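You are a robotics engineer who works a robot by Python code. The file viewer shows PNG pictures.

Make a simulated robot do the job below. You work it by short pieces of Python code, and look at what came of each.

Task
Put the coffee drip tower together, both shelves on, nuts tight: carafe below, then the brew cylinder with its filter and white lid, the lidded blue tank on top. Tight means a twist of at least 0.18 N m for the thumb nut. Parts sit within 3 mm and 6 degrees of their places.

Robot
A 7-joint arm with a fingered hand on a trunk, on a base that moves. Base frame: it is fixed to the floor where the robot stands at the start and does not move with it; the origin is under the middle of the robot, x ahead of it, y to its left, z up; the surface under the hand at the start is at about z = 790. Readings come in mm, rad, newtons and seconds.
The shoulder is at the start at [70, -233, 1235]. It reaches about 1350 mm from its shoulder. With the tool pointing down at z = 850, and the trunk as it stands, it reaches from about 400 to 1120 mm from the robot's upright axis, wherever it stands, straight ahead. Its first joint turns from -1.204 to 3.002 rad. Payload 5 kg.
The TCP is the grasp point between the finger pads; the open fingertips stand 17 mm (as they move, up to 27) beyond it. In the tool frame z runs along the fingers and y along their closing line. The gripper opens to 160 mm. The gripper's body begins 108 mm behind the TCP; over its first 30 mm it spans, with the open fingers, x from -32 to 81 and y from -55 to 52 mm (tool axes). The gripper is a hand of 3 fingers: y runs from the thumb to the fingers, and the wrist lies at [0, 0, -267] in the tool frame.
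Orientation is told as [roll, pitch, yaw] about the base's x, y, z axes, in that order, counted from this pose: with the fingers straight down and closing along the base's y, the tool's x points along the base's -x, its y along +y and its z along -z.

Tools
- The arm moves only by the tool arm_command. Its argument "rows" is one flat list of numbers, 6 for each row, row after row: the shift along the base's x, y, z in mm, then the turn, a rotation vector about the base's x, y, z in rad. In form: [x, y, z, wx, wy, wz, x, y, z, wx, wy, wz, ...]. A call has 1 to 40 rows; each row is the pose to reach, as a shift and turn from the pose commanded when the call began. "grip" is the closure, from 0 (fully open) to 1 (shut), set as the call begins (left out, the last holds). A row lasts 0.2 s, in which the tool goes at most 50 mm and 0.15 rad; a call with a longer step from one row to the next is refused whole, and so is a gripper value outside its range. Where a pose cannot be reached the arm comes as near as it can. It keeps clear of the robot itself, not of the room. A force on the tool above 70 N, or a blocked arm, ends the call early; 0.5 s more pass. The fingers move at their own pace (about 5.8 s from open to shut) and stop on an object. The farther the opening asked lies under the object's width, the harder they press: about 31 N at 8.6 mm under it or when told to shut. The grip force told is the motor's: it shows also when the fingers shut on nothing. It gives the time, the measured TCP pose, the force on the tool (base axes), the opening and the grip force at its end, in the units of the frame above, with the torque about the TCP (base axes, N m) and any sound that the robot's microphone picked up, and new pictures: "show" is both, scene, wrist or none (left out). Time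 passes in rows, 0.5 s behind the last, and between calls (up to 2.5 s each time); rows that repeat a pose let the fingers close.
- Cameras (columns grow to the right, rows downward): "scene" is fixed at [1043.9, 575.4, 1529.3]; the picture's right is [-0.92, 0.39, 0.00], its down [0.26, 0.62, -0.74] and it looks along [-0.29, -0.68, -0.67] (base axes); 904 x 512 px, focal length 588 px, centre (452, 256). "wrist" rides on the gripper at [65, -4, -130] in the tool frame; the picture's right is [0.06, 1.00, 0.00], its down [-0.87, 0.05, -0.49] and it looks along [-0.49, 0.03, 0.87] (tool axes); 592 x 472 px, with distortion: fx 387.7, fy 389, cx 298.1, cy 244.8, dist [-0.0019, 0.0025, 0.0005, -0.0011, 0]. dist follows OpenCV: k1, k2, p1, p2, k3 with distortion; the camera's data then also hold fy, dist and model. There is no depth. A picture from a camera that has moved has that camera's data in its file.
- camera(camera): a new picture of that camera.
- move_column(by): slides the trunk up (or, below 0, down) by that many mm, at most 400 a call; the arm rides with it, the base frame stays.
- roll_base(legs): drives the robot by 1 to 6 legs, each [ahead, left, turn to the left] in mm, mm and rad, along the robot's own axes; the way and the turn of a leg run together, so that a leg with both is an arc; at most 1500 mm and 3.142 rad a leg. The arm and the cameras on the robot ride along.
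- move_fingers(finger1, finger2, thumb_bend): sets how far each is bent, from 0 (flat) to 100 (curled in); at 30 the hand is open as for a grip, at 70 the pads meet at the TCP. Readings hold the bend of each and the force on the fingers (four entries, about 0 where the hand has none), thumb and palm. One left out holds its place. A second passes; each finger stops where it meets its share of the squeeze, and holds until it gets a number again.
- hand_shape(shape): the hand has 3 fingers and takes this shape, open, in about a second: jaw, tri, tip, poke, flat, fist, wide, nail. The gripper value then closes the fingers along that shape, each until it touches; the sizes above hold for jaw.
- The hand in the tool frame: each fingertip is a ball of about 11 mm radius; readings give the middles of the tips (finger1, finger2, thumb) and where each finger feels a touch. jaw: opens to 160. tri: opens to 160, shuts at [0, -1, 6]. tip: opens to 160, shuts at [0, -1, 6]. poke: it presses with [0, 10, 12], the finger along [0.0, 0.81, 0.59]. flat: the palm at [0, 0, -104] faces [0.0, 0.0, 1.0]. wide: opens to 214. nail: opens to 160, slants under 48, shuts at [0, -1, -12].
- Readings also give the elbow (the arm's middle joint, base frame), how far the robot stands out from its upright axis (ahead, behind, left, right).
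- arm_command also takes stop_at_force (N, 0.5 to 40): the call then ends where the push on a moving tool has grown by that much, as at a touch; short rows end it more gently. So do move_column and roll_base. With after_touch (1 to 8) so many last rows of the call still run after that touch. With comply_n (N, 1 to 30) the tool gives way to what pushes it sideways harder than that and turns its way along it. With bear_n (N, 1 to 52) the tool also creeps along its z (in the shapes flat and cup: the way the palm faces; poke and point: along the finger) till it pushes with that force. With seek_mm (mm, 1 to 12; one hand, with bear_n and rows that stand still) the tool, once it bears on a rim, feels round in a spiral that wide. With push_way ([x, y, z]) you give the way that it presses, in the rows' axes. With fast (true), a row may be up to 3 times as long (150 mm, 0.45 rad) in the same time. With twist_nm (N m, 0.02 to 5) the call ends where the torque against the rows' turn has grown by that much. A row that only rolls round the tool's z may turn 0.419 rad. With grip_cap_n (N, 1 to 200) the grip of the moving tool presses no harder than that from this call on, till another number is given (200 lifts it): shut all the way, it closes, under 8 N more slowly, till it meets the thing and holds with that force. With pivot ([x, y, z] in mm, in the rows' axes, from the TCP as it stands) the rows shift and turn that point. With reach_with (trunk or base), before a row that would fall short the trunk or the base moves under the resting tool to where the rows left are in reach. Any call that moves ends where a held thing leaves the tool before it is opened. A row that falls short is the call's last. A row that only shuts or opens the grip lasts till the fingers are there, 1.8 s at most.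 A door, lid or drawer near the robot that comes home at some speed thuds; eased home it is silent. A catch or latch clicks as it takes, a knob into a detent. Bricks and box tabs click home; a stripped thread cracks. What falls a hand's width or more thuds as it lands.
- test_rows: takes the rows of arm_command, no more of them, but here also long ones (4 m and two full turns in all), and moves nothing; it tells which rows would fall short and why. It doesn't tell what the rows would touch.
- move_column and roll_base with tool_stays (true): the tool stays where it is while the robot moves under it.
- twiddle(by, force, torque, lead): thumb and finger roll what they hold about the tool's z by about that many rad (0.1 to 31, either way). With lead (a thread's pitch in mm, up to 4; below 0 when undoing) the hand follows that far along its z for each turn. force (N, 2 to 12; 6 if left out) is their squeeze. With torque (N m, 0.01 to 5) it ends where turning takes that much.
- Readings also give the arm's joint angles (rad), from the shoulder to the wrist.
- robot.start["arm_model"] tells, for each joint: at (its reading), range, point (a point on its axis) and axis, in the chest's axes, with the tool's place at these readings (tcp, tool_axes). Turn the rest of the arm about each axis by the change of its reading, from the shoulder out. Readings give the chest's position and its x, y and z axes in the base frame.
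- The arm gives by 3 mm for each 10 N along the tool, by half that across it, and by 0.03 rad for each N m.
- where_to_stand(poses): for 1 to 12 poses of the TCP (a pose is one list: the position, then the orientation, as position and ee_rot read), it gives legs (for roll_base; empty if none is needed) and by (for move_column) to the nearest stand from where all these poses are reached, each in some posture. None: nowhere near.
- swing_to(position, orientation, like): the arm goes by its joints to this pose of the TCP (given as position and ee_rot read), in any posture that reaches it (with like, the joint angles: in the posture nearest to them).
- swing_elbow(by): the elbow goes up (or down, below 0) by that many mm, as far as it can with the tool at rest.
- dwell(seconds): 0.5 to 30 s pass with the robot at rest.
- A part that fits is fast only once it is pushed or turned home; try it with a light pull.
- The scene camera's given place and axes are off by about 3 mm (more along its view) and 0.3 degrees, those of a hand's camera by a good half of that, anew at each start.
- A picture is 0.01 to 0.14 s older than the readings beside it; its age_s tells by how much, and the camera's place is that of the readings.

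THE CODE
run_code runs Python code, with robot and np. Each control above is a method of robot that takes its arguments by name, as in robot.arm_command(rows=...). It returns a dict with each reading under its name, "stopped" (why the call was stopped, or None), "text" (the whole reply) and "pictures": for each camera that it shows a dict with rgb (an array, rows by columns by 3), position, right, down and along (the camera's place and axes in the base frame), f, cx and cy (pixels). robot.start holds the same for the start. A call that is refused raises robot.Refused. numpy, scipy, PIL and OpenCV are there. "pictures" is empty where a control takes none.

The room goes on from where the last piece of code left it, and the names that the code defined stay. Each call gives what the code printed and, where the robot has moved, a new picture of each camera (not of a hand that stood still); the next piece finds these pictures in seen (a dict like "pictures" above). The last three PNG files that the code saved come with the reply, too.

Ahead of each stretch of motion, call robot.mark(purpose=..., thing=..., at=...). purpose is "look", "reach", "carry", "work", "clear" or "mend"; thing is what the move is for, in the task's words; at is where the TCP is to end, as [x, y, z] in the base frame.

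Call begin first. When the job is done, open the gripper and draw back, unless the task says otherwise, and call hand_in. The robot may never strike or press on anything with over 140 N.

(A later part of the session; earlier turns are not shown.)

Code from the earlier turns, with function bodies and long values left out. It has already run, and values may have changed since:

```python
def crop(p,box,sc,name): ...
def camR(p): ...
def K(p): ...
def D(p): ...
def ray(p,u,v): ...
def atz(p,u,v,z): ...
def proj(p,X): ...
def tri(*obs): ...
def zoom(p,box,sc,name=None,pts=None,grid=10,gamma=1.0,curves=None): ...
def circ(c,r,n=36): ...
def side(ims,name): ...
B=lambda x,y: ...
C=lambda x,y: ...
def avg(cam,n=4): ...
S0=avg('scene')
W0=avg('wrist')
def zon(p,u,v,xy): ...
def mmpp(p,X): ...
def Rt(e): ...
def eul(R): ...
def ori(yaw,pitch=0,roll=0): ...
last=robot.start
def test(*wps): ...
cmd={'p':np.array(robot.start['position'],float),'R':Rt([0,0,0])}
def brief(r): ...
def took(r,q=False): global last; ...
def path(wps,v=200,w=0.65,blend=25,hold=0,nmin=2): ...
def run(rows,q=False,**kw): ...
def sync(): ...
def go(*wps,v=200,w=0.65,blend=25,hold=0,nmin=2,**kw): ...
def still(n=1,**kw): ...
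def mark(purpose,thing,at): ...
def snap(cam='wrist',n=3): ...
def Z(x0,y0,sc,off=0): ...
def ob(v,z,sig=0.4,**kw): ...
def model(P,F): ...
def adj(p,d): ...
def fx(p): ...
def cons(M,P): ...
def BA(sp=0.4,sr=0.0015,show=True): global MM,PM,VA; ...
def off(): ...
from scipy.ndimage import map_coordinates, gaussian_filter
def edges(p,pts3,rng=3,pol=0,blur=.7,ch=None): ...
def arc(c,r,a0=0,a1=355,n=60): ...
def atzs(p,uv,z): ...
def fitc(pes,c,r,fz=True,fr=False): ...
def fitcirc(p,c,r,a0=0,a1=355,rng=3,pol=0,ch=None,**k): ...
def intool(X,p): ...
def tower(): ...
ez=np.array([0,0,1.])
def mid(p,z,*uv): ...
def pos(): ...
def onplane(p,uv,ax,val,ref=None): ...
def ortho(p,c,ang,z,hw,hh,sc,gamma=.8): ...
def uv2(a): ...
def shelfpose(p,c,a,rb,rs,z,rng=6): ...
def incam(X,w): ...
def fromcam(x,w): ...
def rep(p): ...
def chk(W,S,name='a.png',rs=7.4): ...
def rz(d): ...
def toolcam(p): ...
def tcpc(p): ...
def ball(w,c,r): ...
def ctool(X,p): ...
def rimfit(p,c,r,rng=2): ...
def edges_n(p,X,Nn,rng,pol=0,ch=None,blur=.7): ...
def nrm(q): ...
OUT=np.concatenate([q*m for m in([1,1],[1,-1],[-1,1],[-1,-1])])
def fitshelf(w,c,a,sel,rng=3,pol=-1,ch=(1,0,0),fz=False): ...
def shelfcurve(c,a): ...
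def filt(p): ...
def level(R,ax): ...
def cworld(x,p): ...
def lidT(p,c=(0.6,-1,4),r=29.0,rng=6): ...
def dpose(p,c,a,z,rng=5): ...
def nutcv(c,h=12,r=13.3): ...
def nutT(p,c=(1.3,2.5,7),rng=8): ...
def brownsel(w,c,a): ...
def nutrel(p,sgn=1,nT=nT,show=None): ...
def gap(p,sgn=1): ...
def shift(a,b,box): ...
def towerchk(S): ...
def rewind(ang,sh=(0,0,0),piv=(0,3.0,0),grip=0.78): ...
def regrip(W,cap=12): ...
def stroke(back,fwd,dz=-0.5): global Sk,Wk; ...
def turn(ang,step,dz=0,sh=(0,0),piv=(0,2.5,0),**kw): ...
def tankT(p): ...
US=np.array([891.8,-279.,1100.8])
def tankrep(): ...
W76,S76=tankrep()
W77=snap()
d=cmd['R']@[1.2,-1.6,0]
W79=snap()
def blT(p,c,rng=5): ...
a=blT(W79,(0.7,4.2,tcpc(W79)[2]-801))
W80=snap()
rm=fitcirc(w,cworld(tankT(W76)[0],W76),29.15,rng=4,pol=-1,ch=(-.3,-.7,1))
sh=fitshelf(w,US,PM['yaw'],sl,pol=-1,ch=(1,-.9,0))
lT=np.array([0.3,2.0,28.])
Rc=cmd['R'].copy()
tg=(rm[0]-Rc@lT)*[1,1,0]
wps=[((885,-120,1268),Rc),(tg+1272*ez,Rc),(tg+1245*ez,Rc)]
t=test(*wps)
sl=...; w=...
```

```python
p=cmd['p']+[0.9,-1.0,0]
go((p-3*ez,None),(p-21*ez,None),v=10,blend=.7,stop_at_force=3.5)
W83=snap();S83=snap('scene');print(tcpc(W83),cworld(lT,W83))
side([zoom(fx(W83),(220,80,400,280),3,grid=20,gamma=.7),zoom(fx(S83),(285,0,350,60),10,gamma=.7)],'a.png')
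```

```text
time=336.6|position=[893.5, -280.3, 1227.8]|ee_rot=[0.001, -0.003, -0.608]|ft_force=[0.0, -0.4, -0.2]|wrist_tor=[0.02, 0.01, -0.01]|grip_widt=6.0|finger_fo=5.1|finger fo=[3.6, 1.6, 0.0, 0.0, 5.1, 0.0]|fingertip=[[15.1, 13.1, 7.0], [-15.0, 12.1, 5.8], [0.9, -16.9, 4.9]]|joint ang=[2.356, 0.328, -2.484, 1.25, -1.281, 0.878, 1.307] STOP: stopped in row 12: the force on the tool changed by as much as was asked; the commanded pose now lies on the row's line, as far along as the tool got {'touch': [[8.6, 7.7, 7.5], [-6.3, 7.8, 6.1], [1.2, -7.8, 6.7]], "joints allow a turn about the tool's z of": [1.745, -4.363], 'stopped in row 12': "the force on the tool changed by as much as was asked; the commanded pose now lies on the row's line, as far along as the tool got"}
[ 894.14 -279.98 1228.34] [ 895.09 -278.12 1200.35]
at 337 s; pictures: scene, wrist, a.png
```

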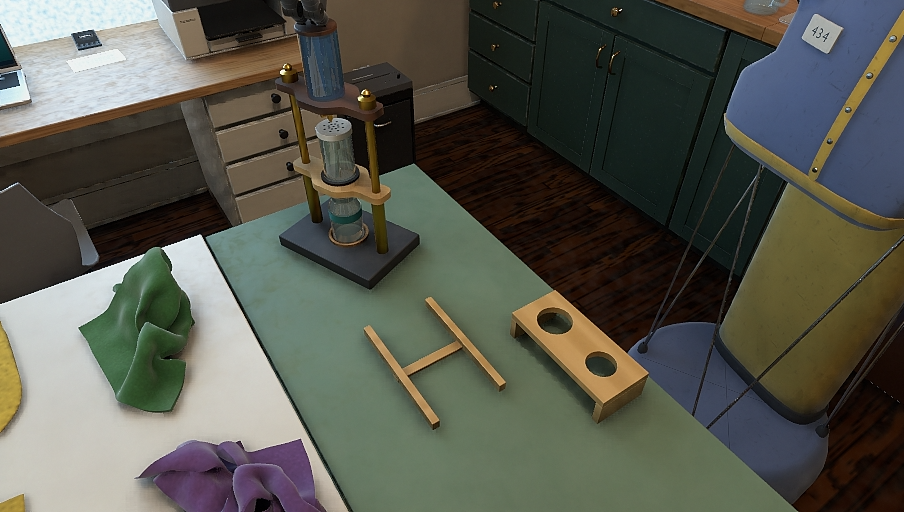

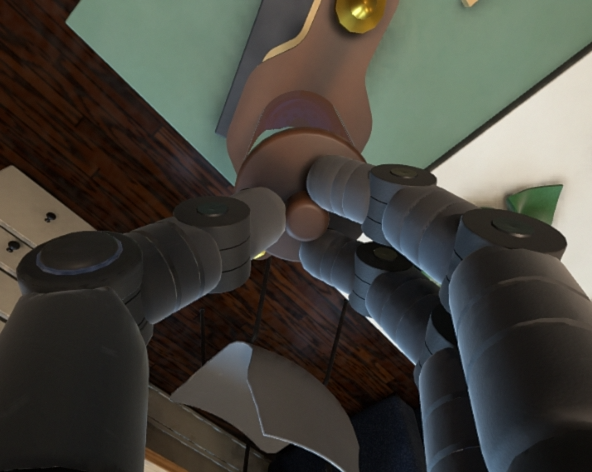

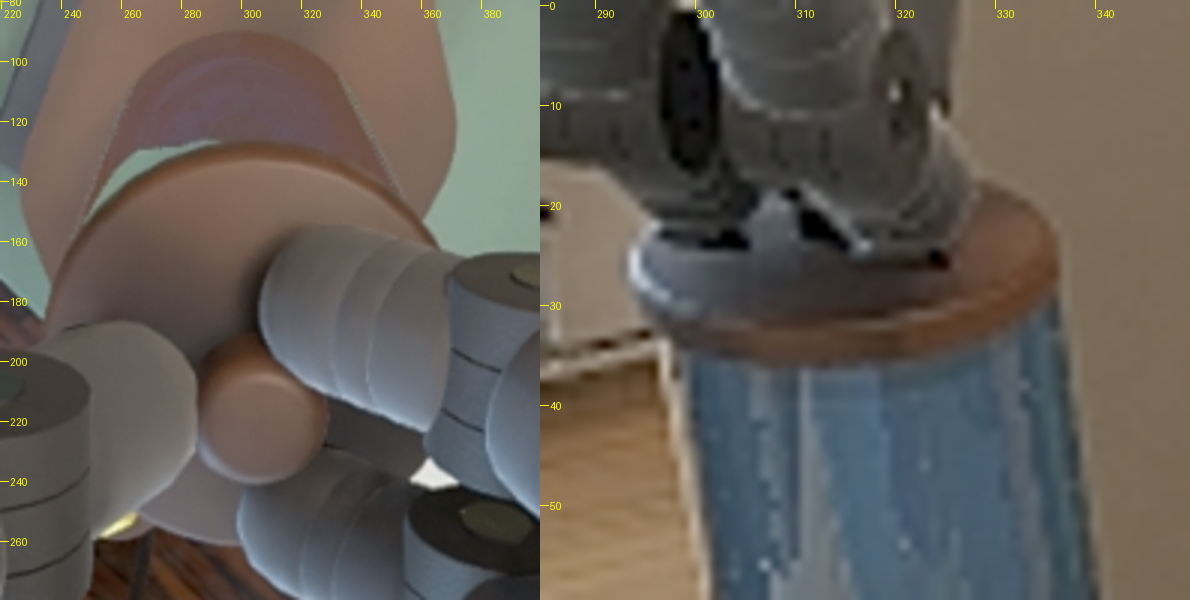

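```python
mark('work','tank lid',pos()-1*ez)
go((cmd['p']+[-0.6,0,-2.5],None),v=8,hold=2)
mark('clear','tank lid',(700,-250,1250))
go((cmd['p']+[0,0,3.5],None),v=10,grip=0.8)
go((cmd['p']+[0,0,40],None),v=80,q=True)
W84=snap()
wps=[(cmd['p']+[-40,0,8],None),((700,-250,1250),ori(-10))];print(test(*wps))
go(*wps,v=110,blend=15,grip=0.0)
W85=snap();S85=snap('scene',5)
side([zoom(S85,(270,0,425,295),4.2,gamma=.7,grid=20),zoom(W84,(210,0,410,290),3,gamma=.7,grid=20)],'a.png')
```

```text
time=338.0|position=[893.1, -280.4, 1227.7]|ee_rot=[0.003, -0.003, -0.608]|ft_force=[-0.2, -0.1, 2.7]|wrist_tor=[0.03, 0.02, 0.0]|grip_widt=5.8|finger_fo=5.2|finger fo=[5.6, 1.8, 0.0, 0.0, 5.8, 0.0]|fingertip=[[15.1, 13.1, 7.0], [-15.0, 12.1, 5.8], [0.9, -16.9, 4.9]]|joint ang=[2.356, 0.33, -2.482, 1.251, -1.281, 0.876, 1.307] STOP: None {'mean force': [-0.06, -0.15, 3.74], 'touch': [[11.8, 8.9, 11.5], [-7.6, 7.7, 6.0], [-0.2, -7.8, 7.9]], "joints allow a turn about the tool's z of": [1.745, -4.363]}
time=340.0|position=[893.3, -281.4, 1228.9]|ee_rot=[0.003, -0.003, -0.608]|ft_force=[0.0, 0.2, 0.4]|wrist_tor=[0.02, 0.0, -0.03]|grip_widt=31.3|finger_fo=0.1|finger fo=[0.1, 0.1, 0.0, 0.0, 0.0, 0.0]|fingertip=[[14.7, 27.0, 7.6], [-14.5, 26.9, 5.7], [0.0, -29.0, 4.7]]|joint ang=[2.356, 0.33, -2.484, 1.25, -1.283, 0.878, 1.306] STOP: None {"joints allow a turn about the tool's z of": [1.745, -4.363]}
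Traceback (most recent call last):
  File "code101", line 8, in <module>
    wps=[(cmd['p']+[-40,0,8],None),((700,-250,1250),ori(-10))];print(test(*wps))
                                                                     ~~~~^^^^^^
  File "code5", line 11, in test
    for p,R in wps: rows+=list(np.array(p)-p0)+list(Rot.from_matrix(R@Rc.T).as_rotvec())
                                                                    ~^~~~~
ValueError: matmul: Input operand 0 does not have enough dimensions (has 0, gufunc core with signature (n?,k),(k,m?)->(n?,m?) requires 1)
at 341 s; pictures: scene, wrist
```

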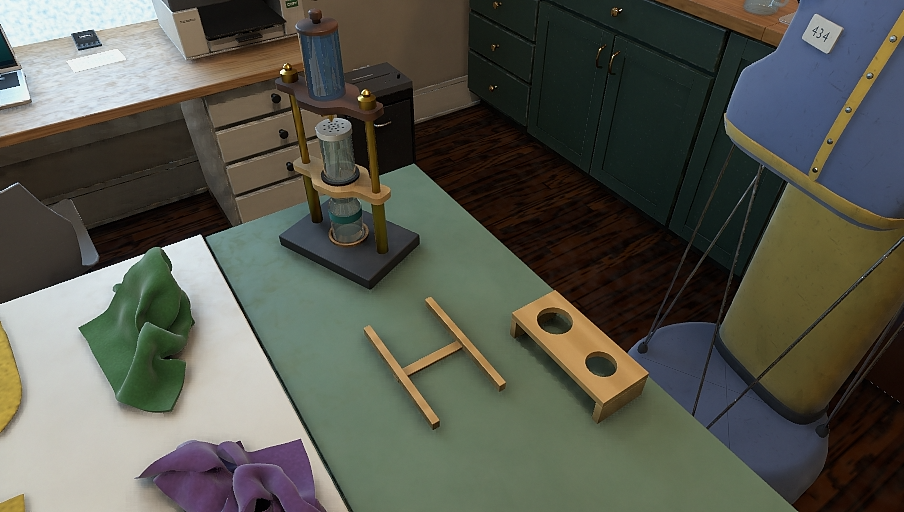

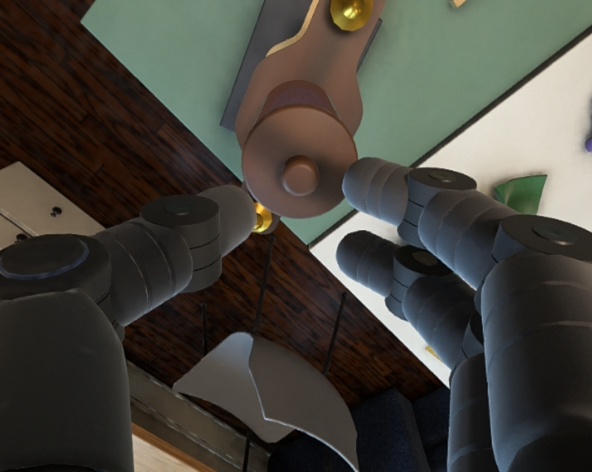

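```python
mark('clear','tank lid',(680,-380,1150))
wps=[(cmd['p']+[-60,-25,6],ori(-22)),((730,-355,1255),ori(5)),((680,-380,1150),ori(24))];t=test(*wps);print(t)
if t.startswith('every'):
    go(*wps,v=130,blend=15,grip=0.0)
    W85=snap('wrist',5);S85=snap('scene',5)
    side([zoom(S85,(270,0,425,295),3.6,gamma=.7,grid=20),zoom(W85,(180,200,440,472),3.6,gamma=.7,grid=20)],'a.png')
```

```text
every row is in reach
fingertips at the last pose, as now bent (base frame): [[656.0, -362.0, 1144.0], [683.0, -348.0, 1144.0], [691.0, -405.0, 1146.0]]
time=344.5|position=[679.5, -382.2, 1148.5]|ee_rot=[0.001, -0.003, 0.425]|ft_force=[0.9, 0.7, 0.0]|wrist_tor=[-0.01, -0.02, 0.01]|grip_widt=159.2|finger_fo=0.1|finger fo=[0.0, 0.0, 0.1, 0.0, 0.0, 0.1]|fingertip=[[15.4, 91.9, 5.7], [-15.4, 90.3, 5.3], [-0.1, -91.7, 4.9]]|joint ang=[2.552, 0.77, -2.443, 1.904, -1.279, 0.581, 0.494] STOP: None {"joints allow a turn about the tool's z of": [2.443, -3.491]}
at 345 s; pictures: scene, wrist, a.png
```

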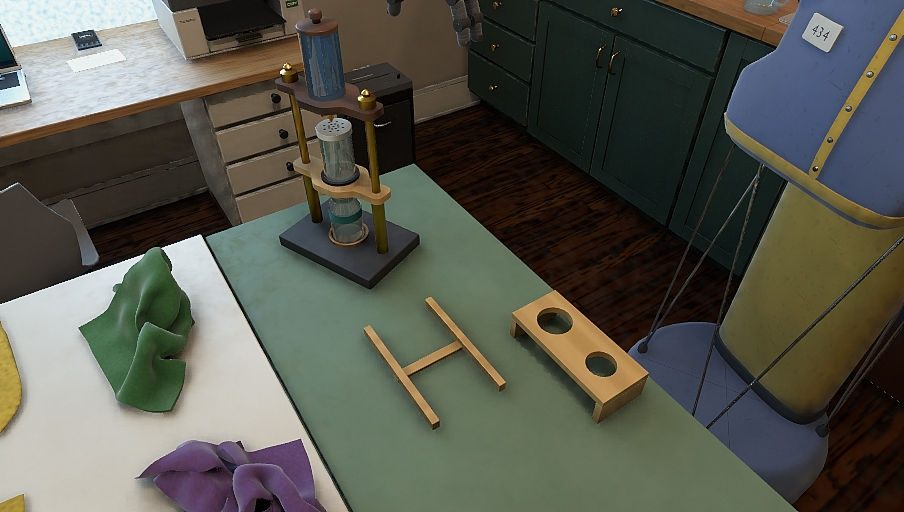

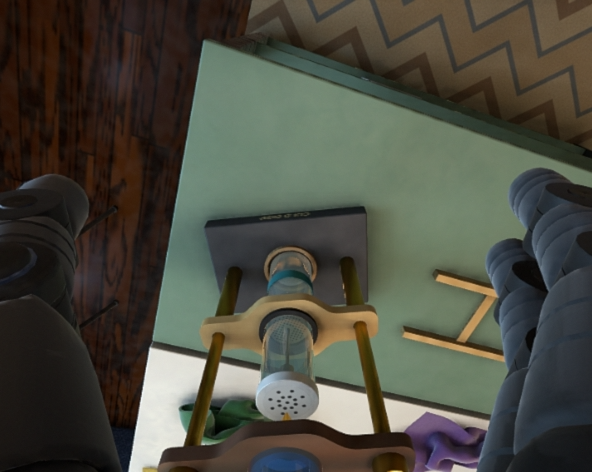

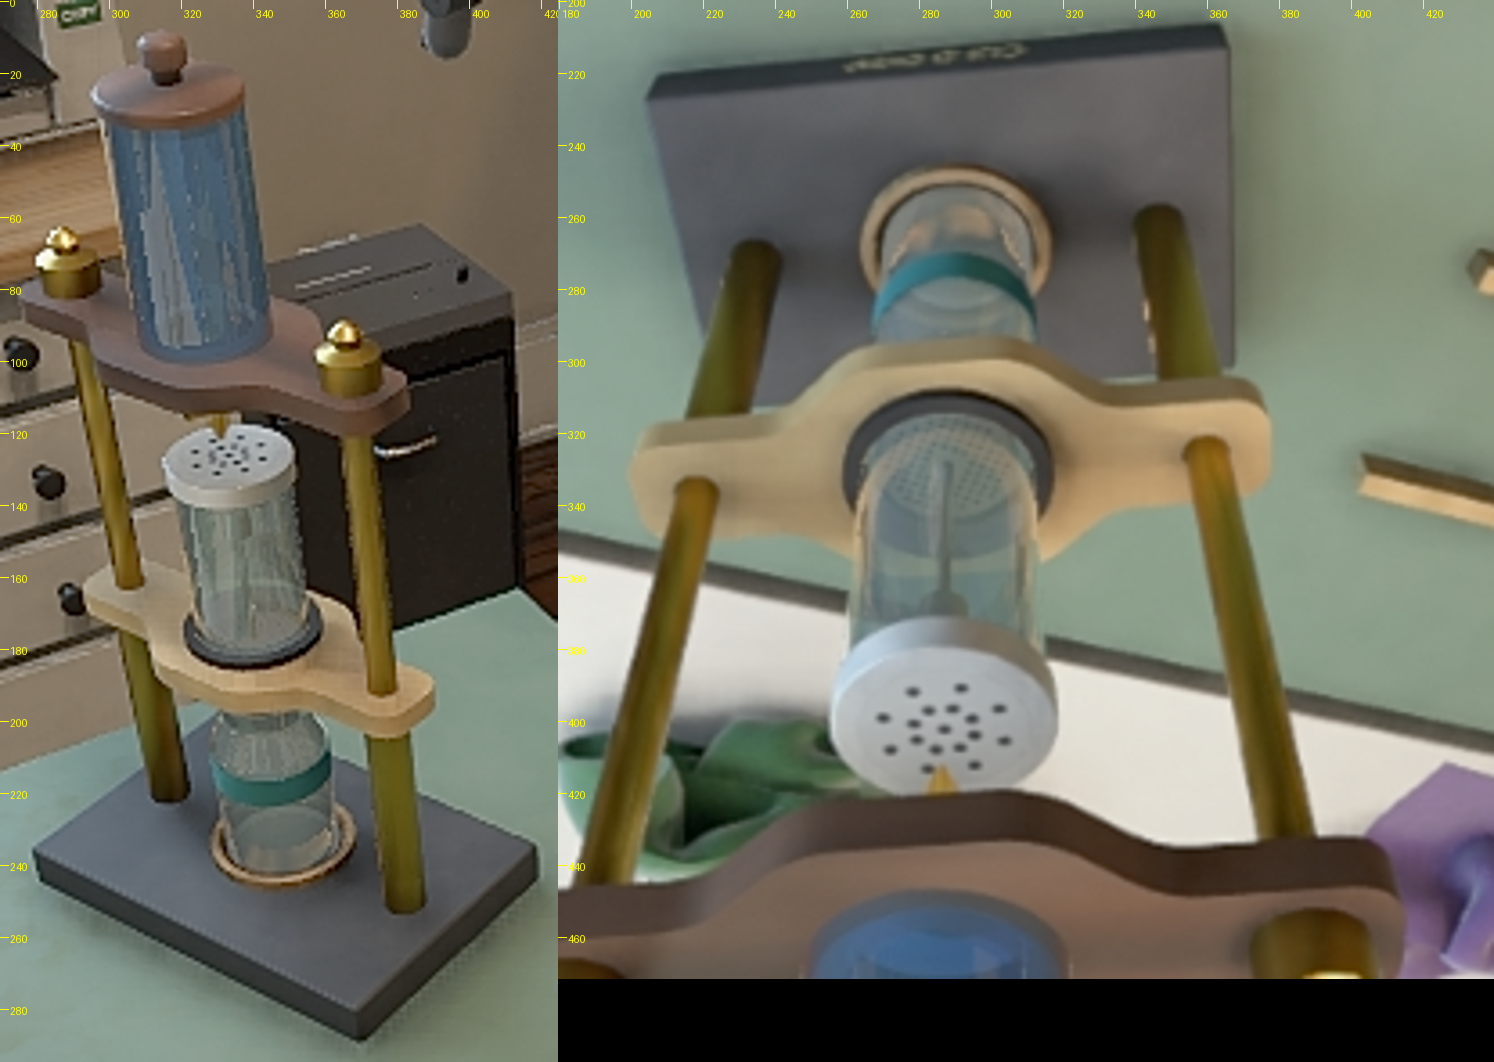

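```python
def multi(obs_,c,r,fr=False):
    c=np.array(c,float)
    for rg in(3,1.5,1.2):
        pes=[(p,edges(p,arc(c,r,a0,a1,40),rg,pol,ch=ch)) for p,a0,a1,pol,ch in obs_]
        c,r,e=fitc(pes,c,r,fz=False,fr=fr)
    return c,r,e
sv,w=fx(S85),fx(W85)
side([zoom(sv,(322,192,375,252),9,gamma=.7),zoom(w,(258,240,322,298),8,gamma=.7),zoom(fx(S0),(430,200,475,255),9,gamma=.7)],'a.png')
print('lid white',tri((sv,*Z(270,0,3.6)(228,454)),(w,*Z(180,200,3.6,558)(944,730))))
for n,a,b in(('c1',(540,850),(1230,46)),):print(n,tri((sv,*Z(270,0,3.6)(*a)),(w,*Z(180,200,3.6,558)(*b))))
teal=(-1,.6,.4)
def band(p,c,ang):
    # height of the band's lower and upper edge on the side that faces the camera
    out=[]
    for da in(-30,-15,0,15,30):
        t=np.radians(ang+da);zs=np.arange(25,75,.2)+c[2];X=np.c_[np.full(len(zs),c[0]+29.5*np.cos(t)),np.full(len(zs),c[1]+29.5*np.sin(t)),zs];q=proj(p,X)
        g=np.gradient(sum(k*map_coordinates(gaussian_filter(p['rgb'][...,i].astype(float),.6),[q[:,1],q[:,0]],order=3) for i,k in enumerate(teal)))
        out.append((zs[g.argmax()]-c[2],zs[g.argmin()]-c[2]))
    return np.median(out,0)
def facing(p,c): d=p['position']-np.array(c);return np.degrees(np.arctan2(d[1],d[0]))
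c0=(704.8,-214.3,789.5)
print('table',band(VA['S0'],c0,facing(S0,c0)),band(VA['W0'],c0,facing(W0,c0)))
for p in(sv,w):
    f=facing(p,(892,-279,0));rg=fitcirc(p,(891.5,-279.5,817.3),37.5,f-100,f+100,rng=2.5,pol=-1,ch=(1,0,0),fr=True);print(rg,band(p,(rg[0][0],rg[0][1],812.2),f))
ls=fitshelf(w,(892,-279,945.5),PM['yaw'],(np.abs(OUT[:,0])>35)|(OUT[:,1]<0),fz=True,pol=-1,ch=(1,0,0));print('lower shelf',ls)
w4=fx(W84);sl=brownsel(w4,US,PM['yaw'])&(OUT[:,0]<-10);print('upper',fitshelf(w4,US,PM['yaw'],sl,pol=-1,ch=(1,-.9,0),fz=True),'tank lid',cworld(blT(W84,ctool((894,-278.5,1206.5),W84),3)[0],W84))
```

```text
lid white (array([ 889.41, -280.58, 1042.43]), [0.4, 0.4])
c1 (array([ 769.73, -227.89,  810.26]), [1.5, 1.5])
table [48.4 65. ] [50.6 70.2]
(array([ 890.51, -282.21,  817.3 ]), 37.5, 0.12) [48.8 65.2]
(array([ 894.26, -278.58,  817.3 ]), 37.5, 0.11) [49.8 66.4]
lower shelf (array([ 892.72, -279.43,  945.5 ]), np.float64(-56.43739780652832), np.float64(0.15402934756671965))
upper (array([ 892.85, -278.19, 1100.8 ]), np.float64(-56.43140807735264), np.float64(0.1300524164216113)) tank lid [ 892.79 -278.39 1206.5 ]
at 345 s; pictures: a.png
```

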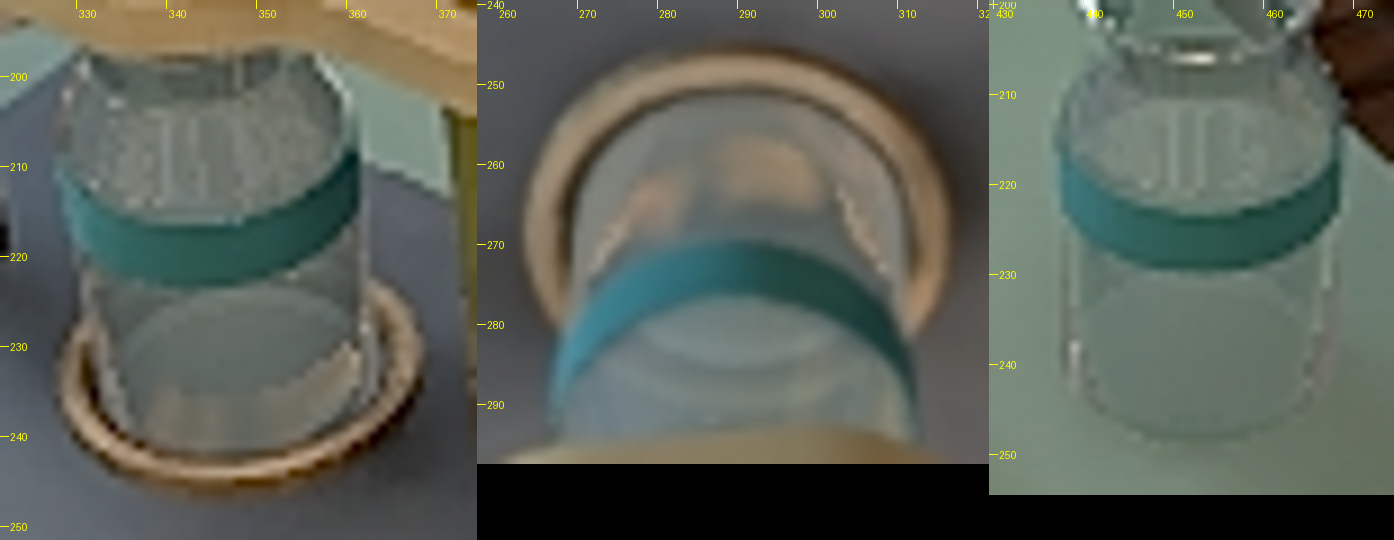

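```python
def lat(p,c):
    d=np.array(c[:2])-p['position'][:2];d/=np.linalg.norm(d);return np.array([-d[1],d[0],0])
def sil(p,c,r,z0,z1,ch,rng=4):
    l=lat(p,c);zs=np.linspace(z0,z1,25);o=[]
    for s in(1,-1):
        X=np.c_[np.full(25,c[0]),np.full(25,c[1]),zs]+s*r*l;e,ok=edges_n(p,X,np.tile(s*l,(25,1)),rng,0 if ch is None else -1,ch);o.append(np.median(e[ok]))
    return l,l[:2]@np.array(c[:2])+(o[0]-o[1])/2,r+(o[0]+o[1])/2
def axis(c,r,z0,z1,ch,rng=4):
    s=[sil(p,c,r,z0,z1,ch,rng) for p in(sv,w)];return np.linalg.solve([q[0][:2] for q in s],[q[1] for q in s]),[round(q[2],1) for q in s]
u_,n_=uv2(-56.5);c=np.array([891,-280,0.])
a=axis(c-80*u_,7,990,1055,(.5,.5,-1));b=axis(c+80*u_,7,990,1055,(.5,.5,-1));m=(a[0]+b[0])/2;print(a,b,m,np.linalg.norm(a[0]-b[0]))
def dot(p,u,v,r=1.6):
    g=gaussian_filter(p['rgb'].astype(float).mean(2),.7);xs,ys=np.meshgrid(np.arange(-r,r,.05)+u,np.arange(-r*.6,r*.6,.05)+v);i=map_coordinates(g,[ys,xs],order=3).argmin();return xs.ravel()[i],ys.ravel()[i]
def xy2(us,uw,z):
    P=[atz(p,*q,z) for p,q in((sv,us),(w,uw))];L=[lat(p,q)[:2] for p,q in zip((sv,w),P)];return np.linalg.solve(L,[l@q[:2] for l,q in zip(L,P)])
ds,dw=dot(sv,*Z(270,0,3.6)(228,454)),dot(w,*Z(180,200,3.6,558)(944,730))
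print('white lid centre hole - axis',xy2(ds,dw,1040)-m)
q=axis(c,29,1032,1038,None);print('white lid sides - axis',q[0]-m,q[1])
q=axis(c,32.9,946.5,948.5,None,3);print('collar - axis',q[0]-m,q[1])
q=axis(c,29.6,864,874,teal,3);print('carafe - axis',q[0]-m,q[1])
```

```text
(array([ 845.99, -214.54]), [np.float64(6.3), np.float64(6.4)]) (array([ 934.93, -346.07]), [np.float64(4.9), np.float64(6.3)]) [ 890.46 -280.31] 158.7708885343696
white lid centre hole - axis [-1.72 -0.68]
white lid sides - axis [-1.54 -0.69] [np.float64(28.8), np.float64(29.2)]
collar - axis [-1.14 -1.13] [np.float64(33.2), np.float64(33.0)]
carafe - axis [0.89 0.65] [np.float64(30.1), np.float64(30.1)]
at 345 s; pictures: none, as the robot has not moved
```

Request:
hand_in()

```text
Handed in.
```

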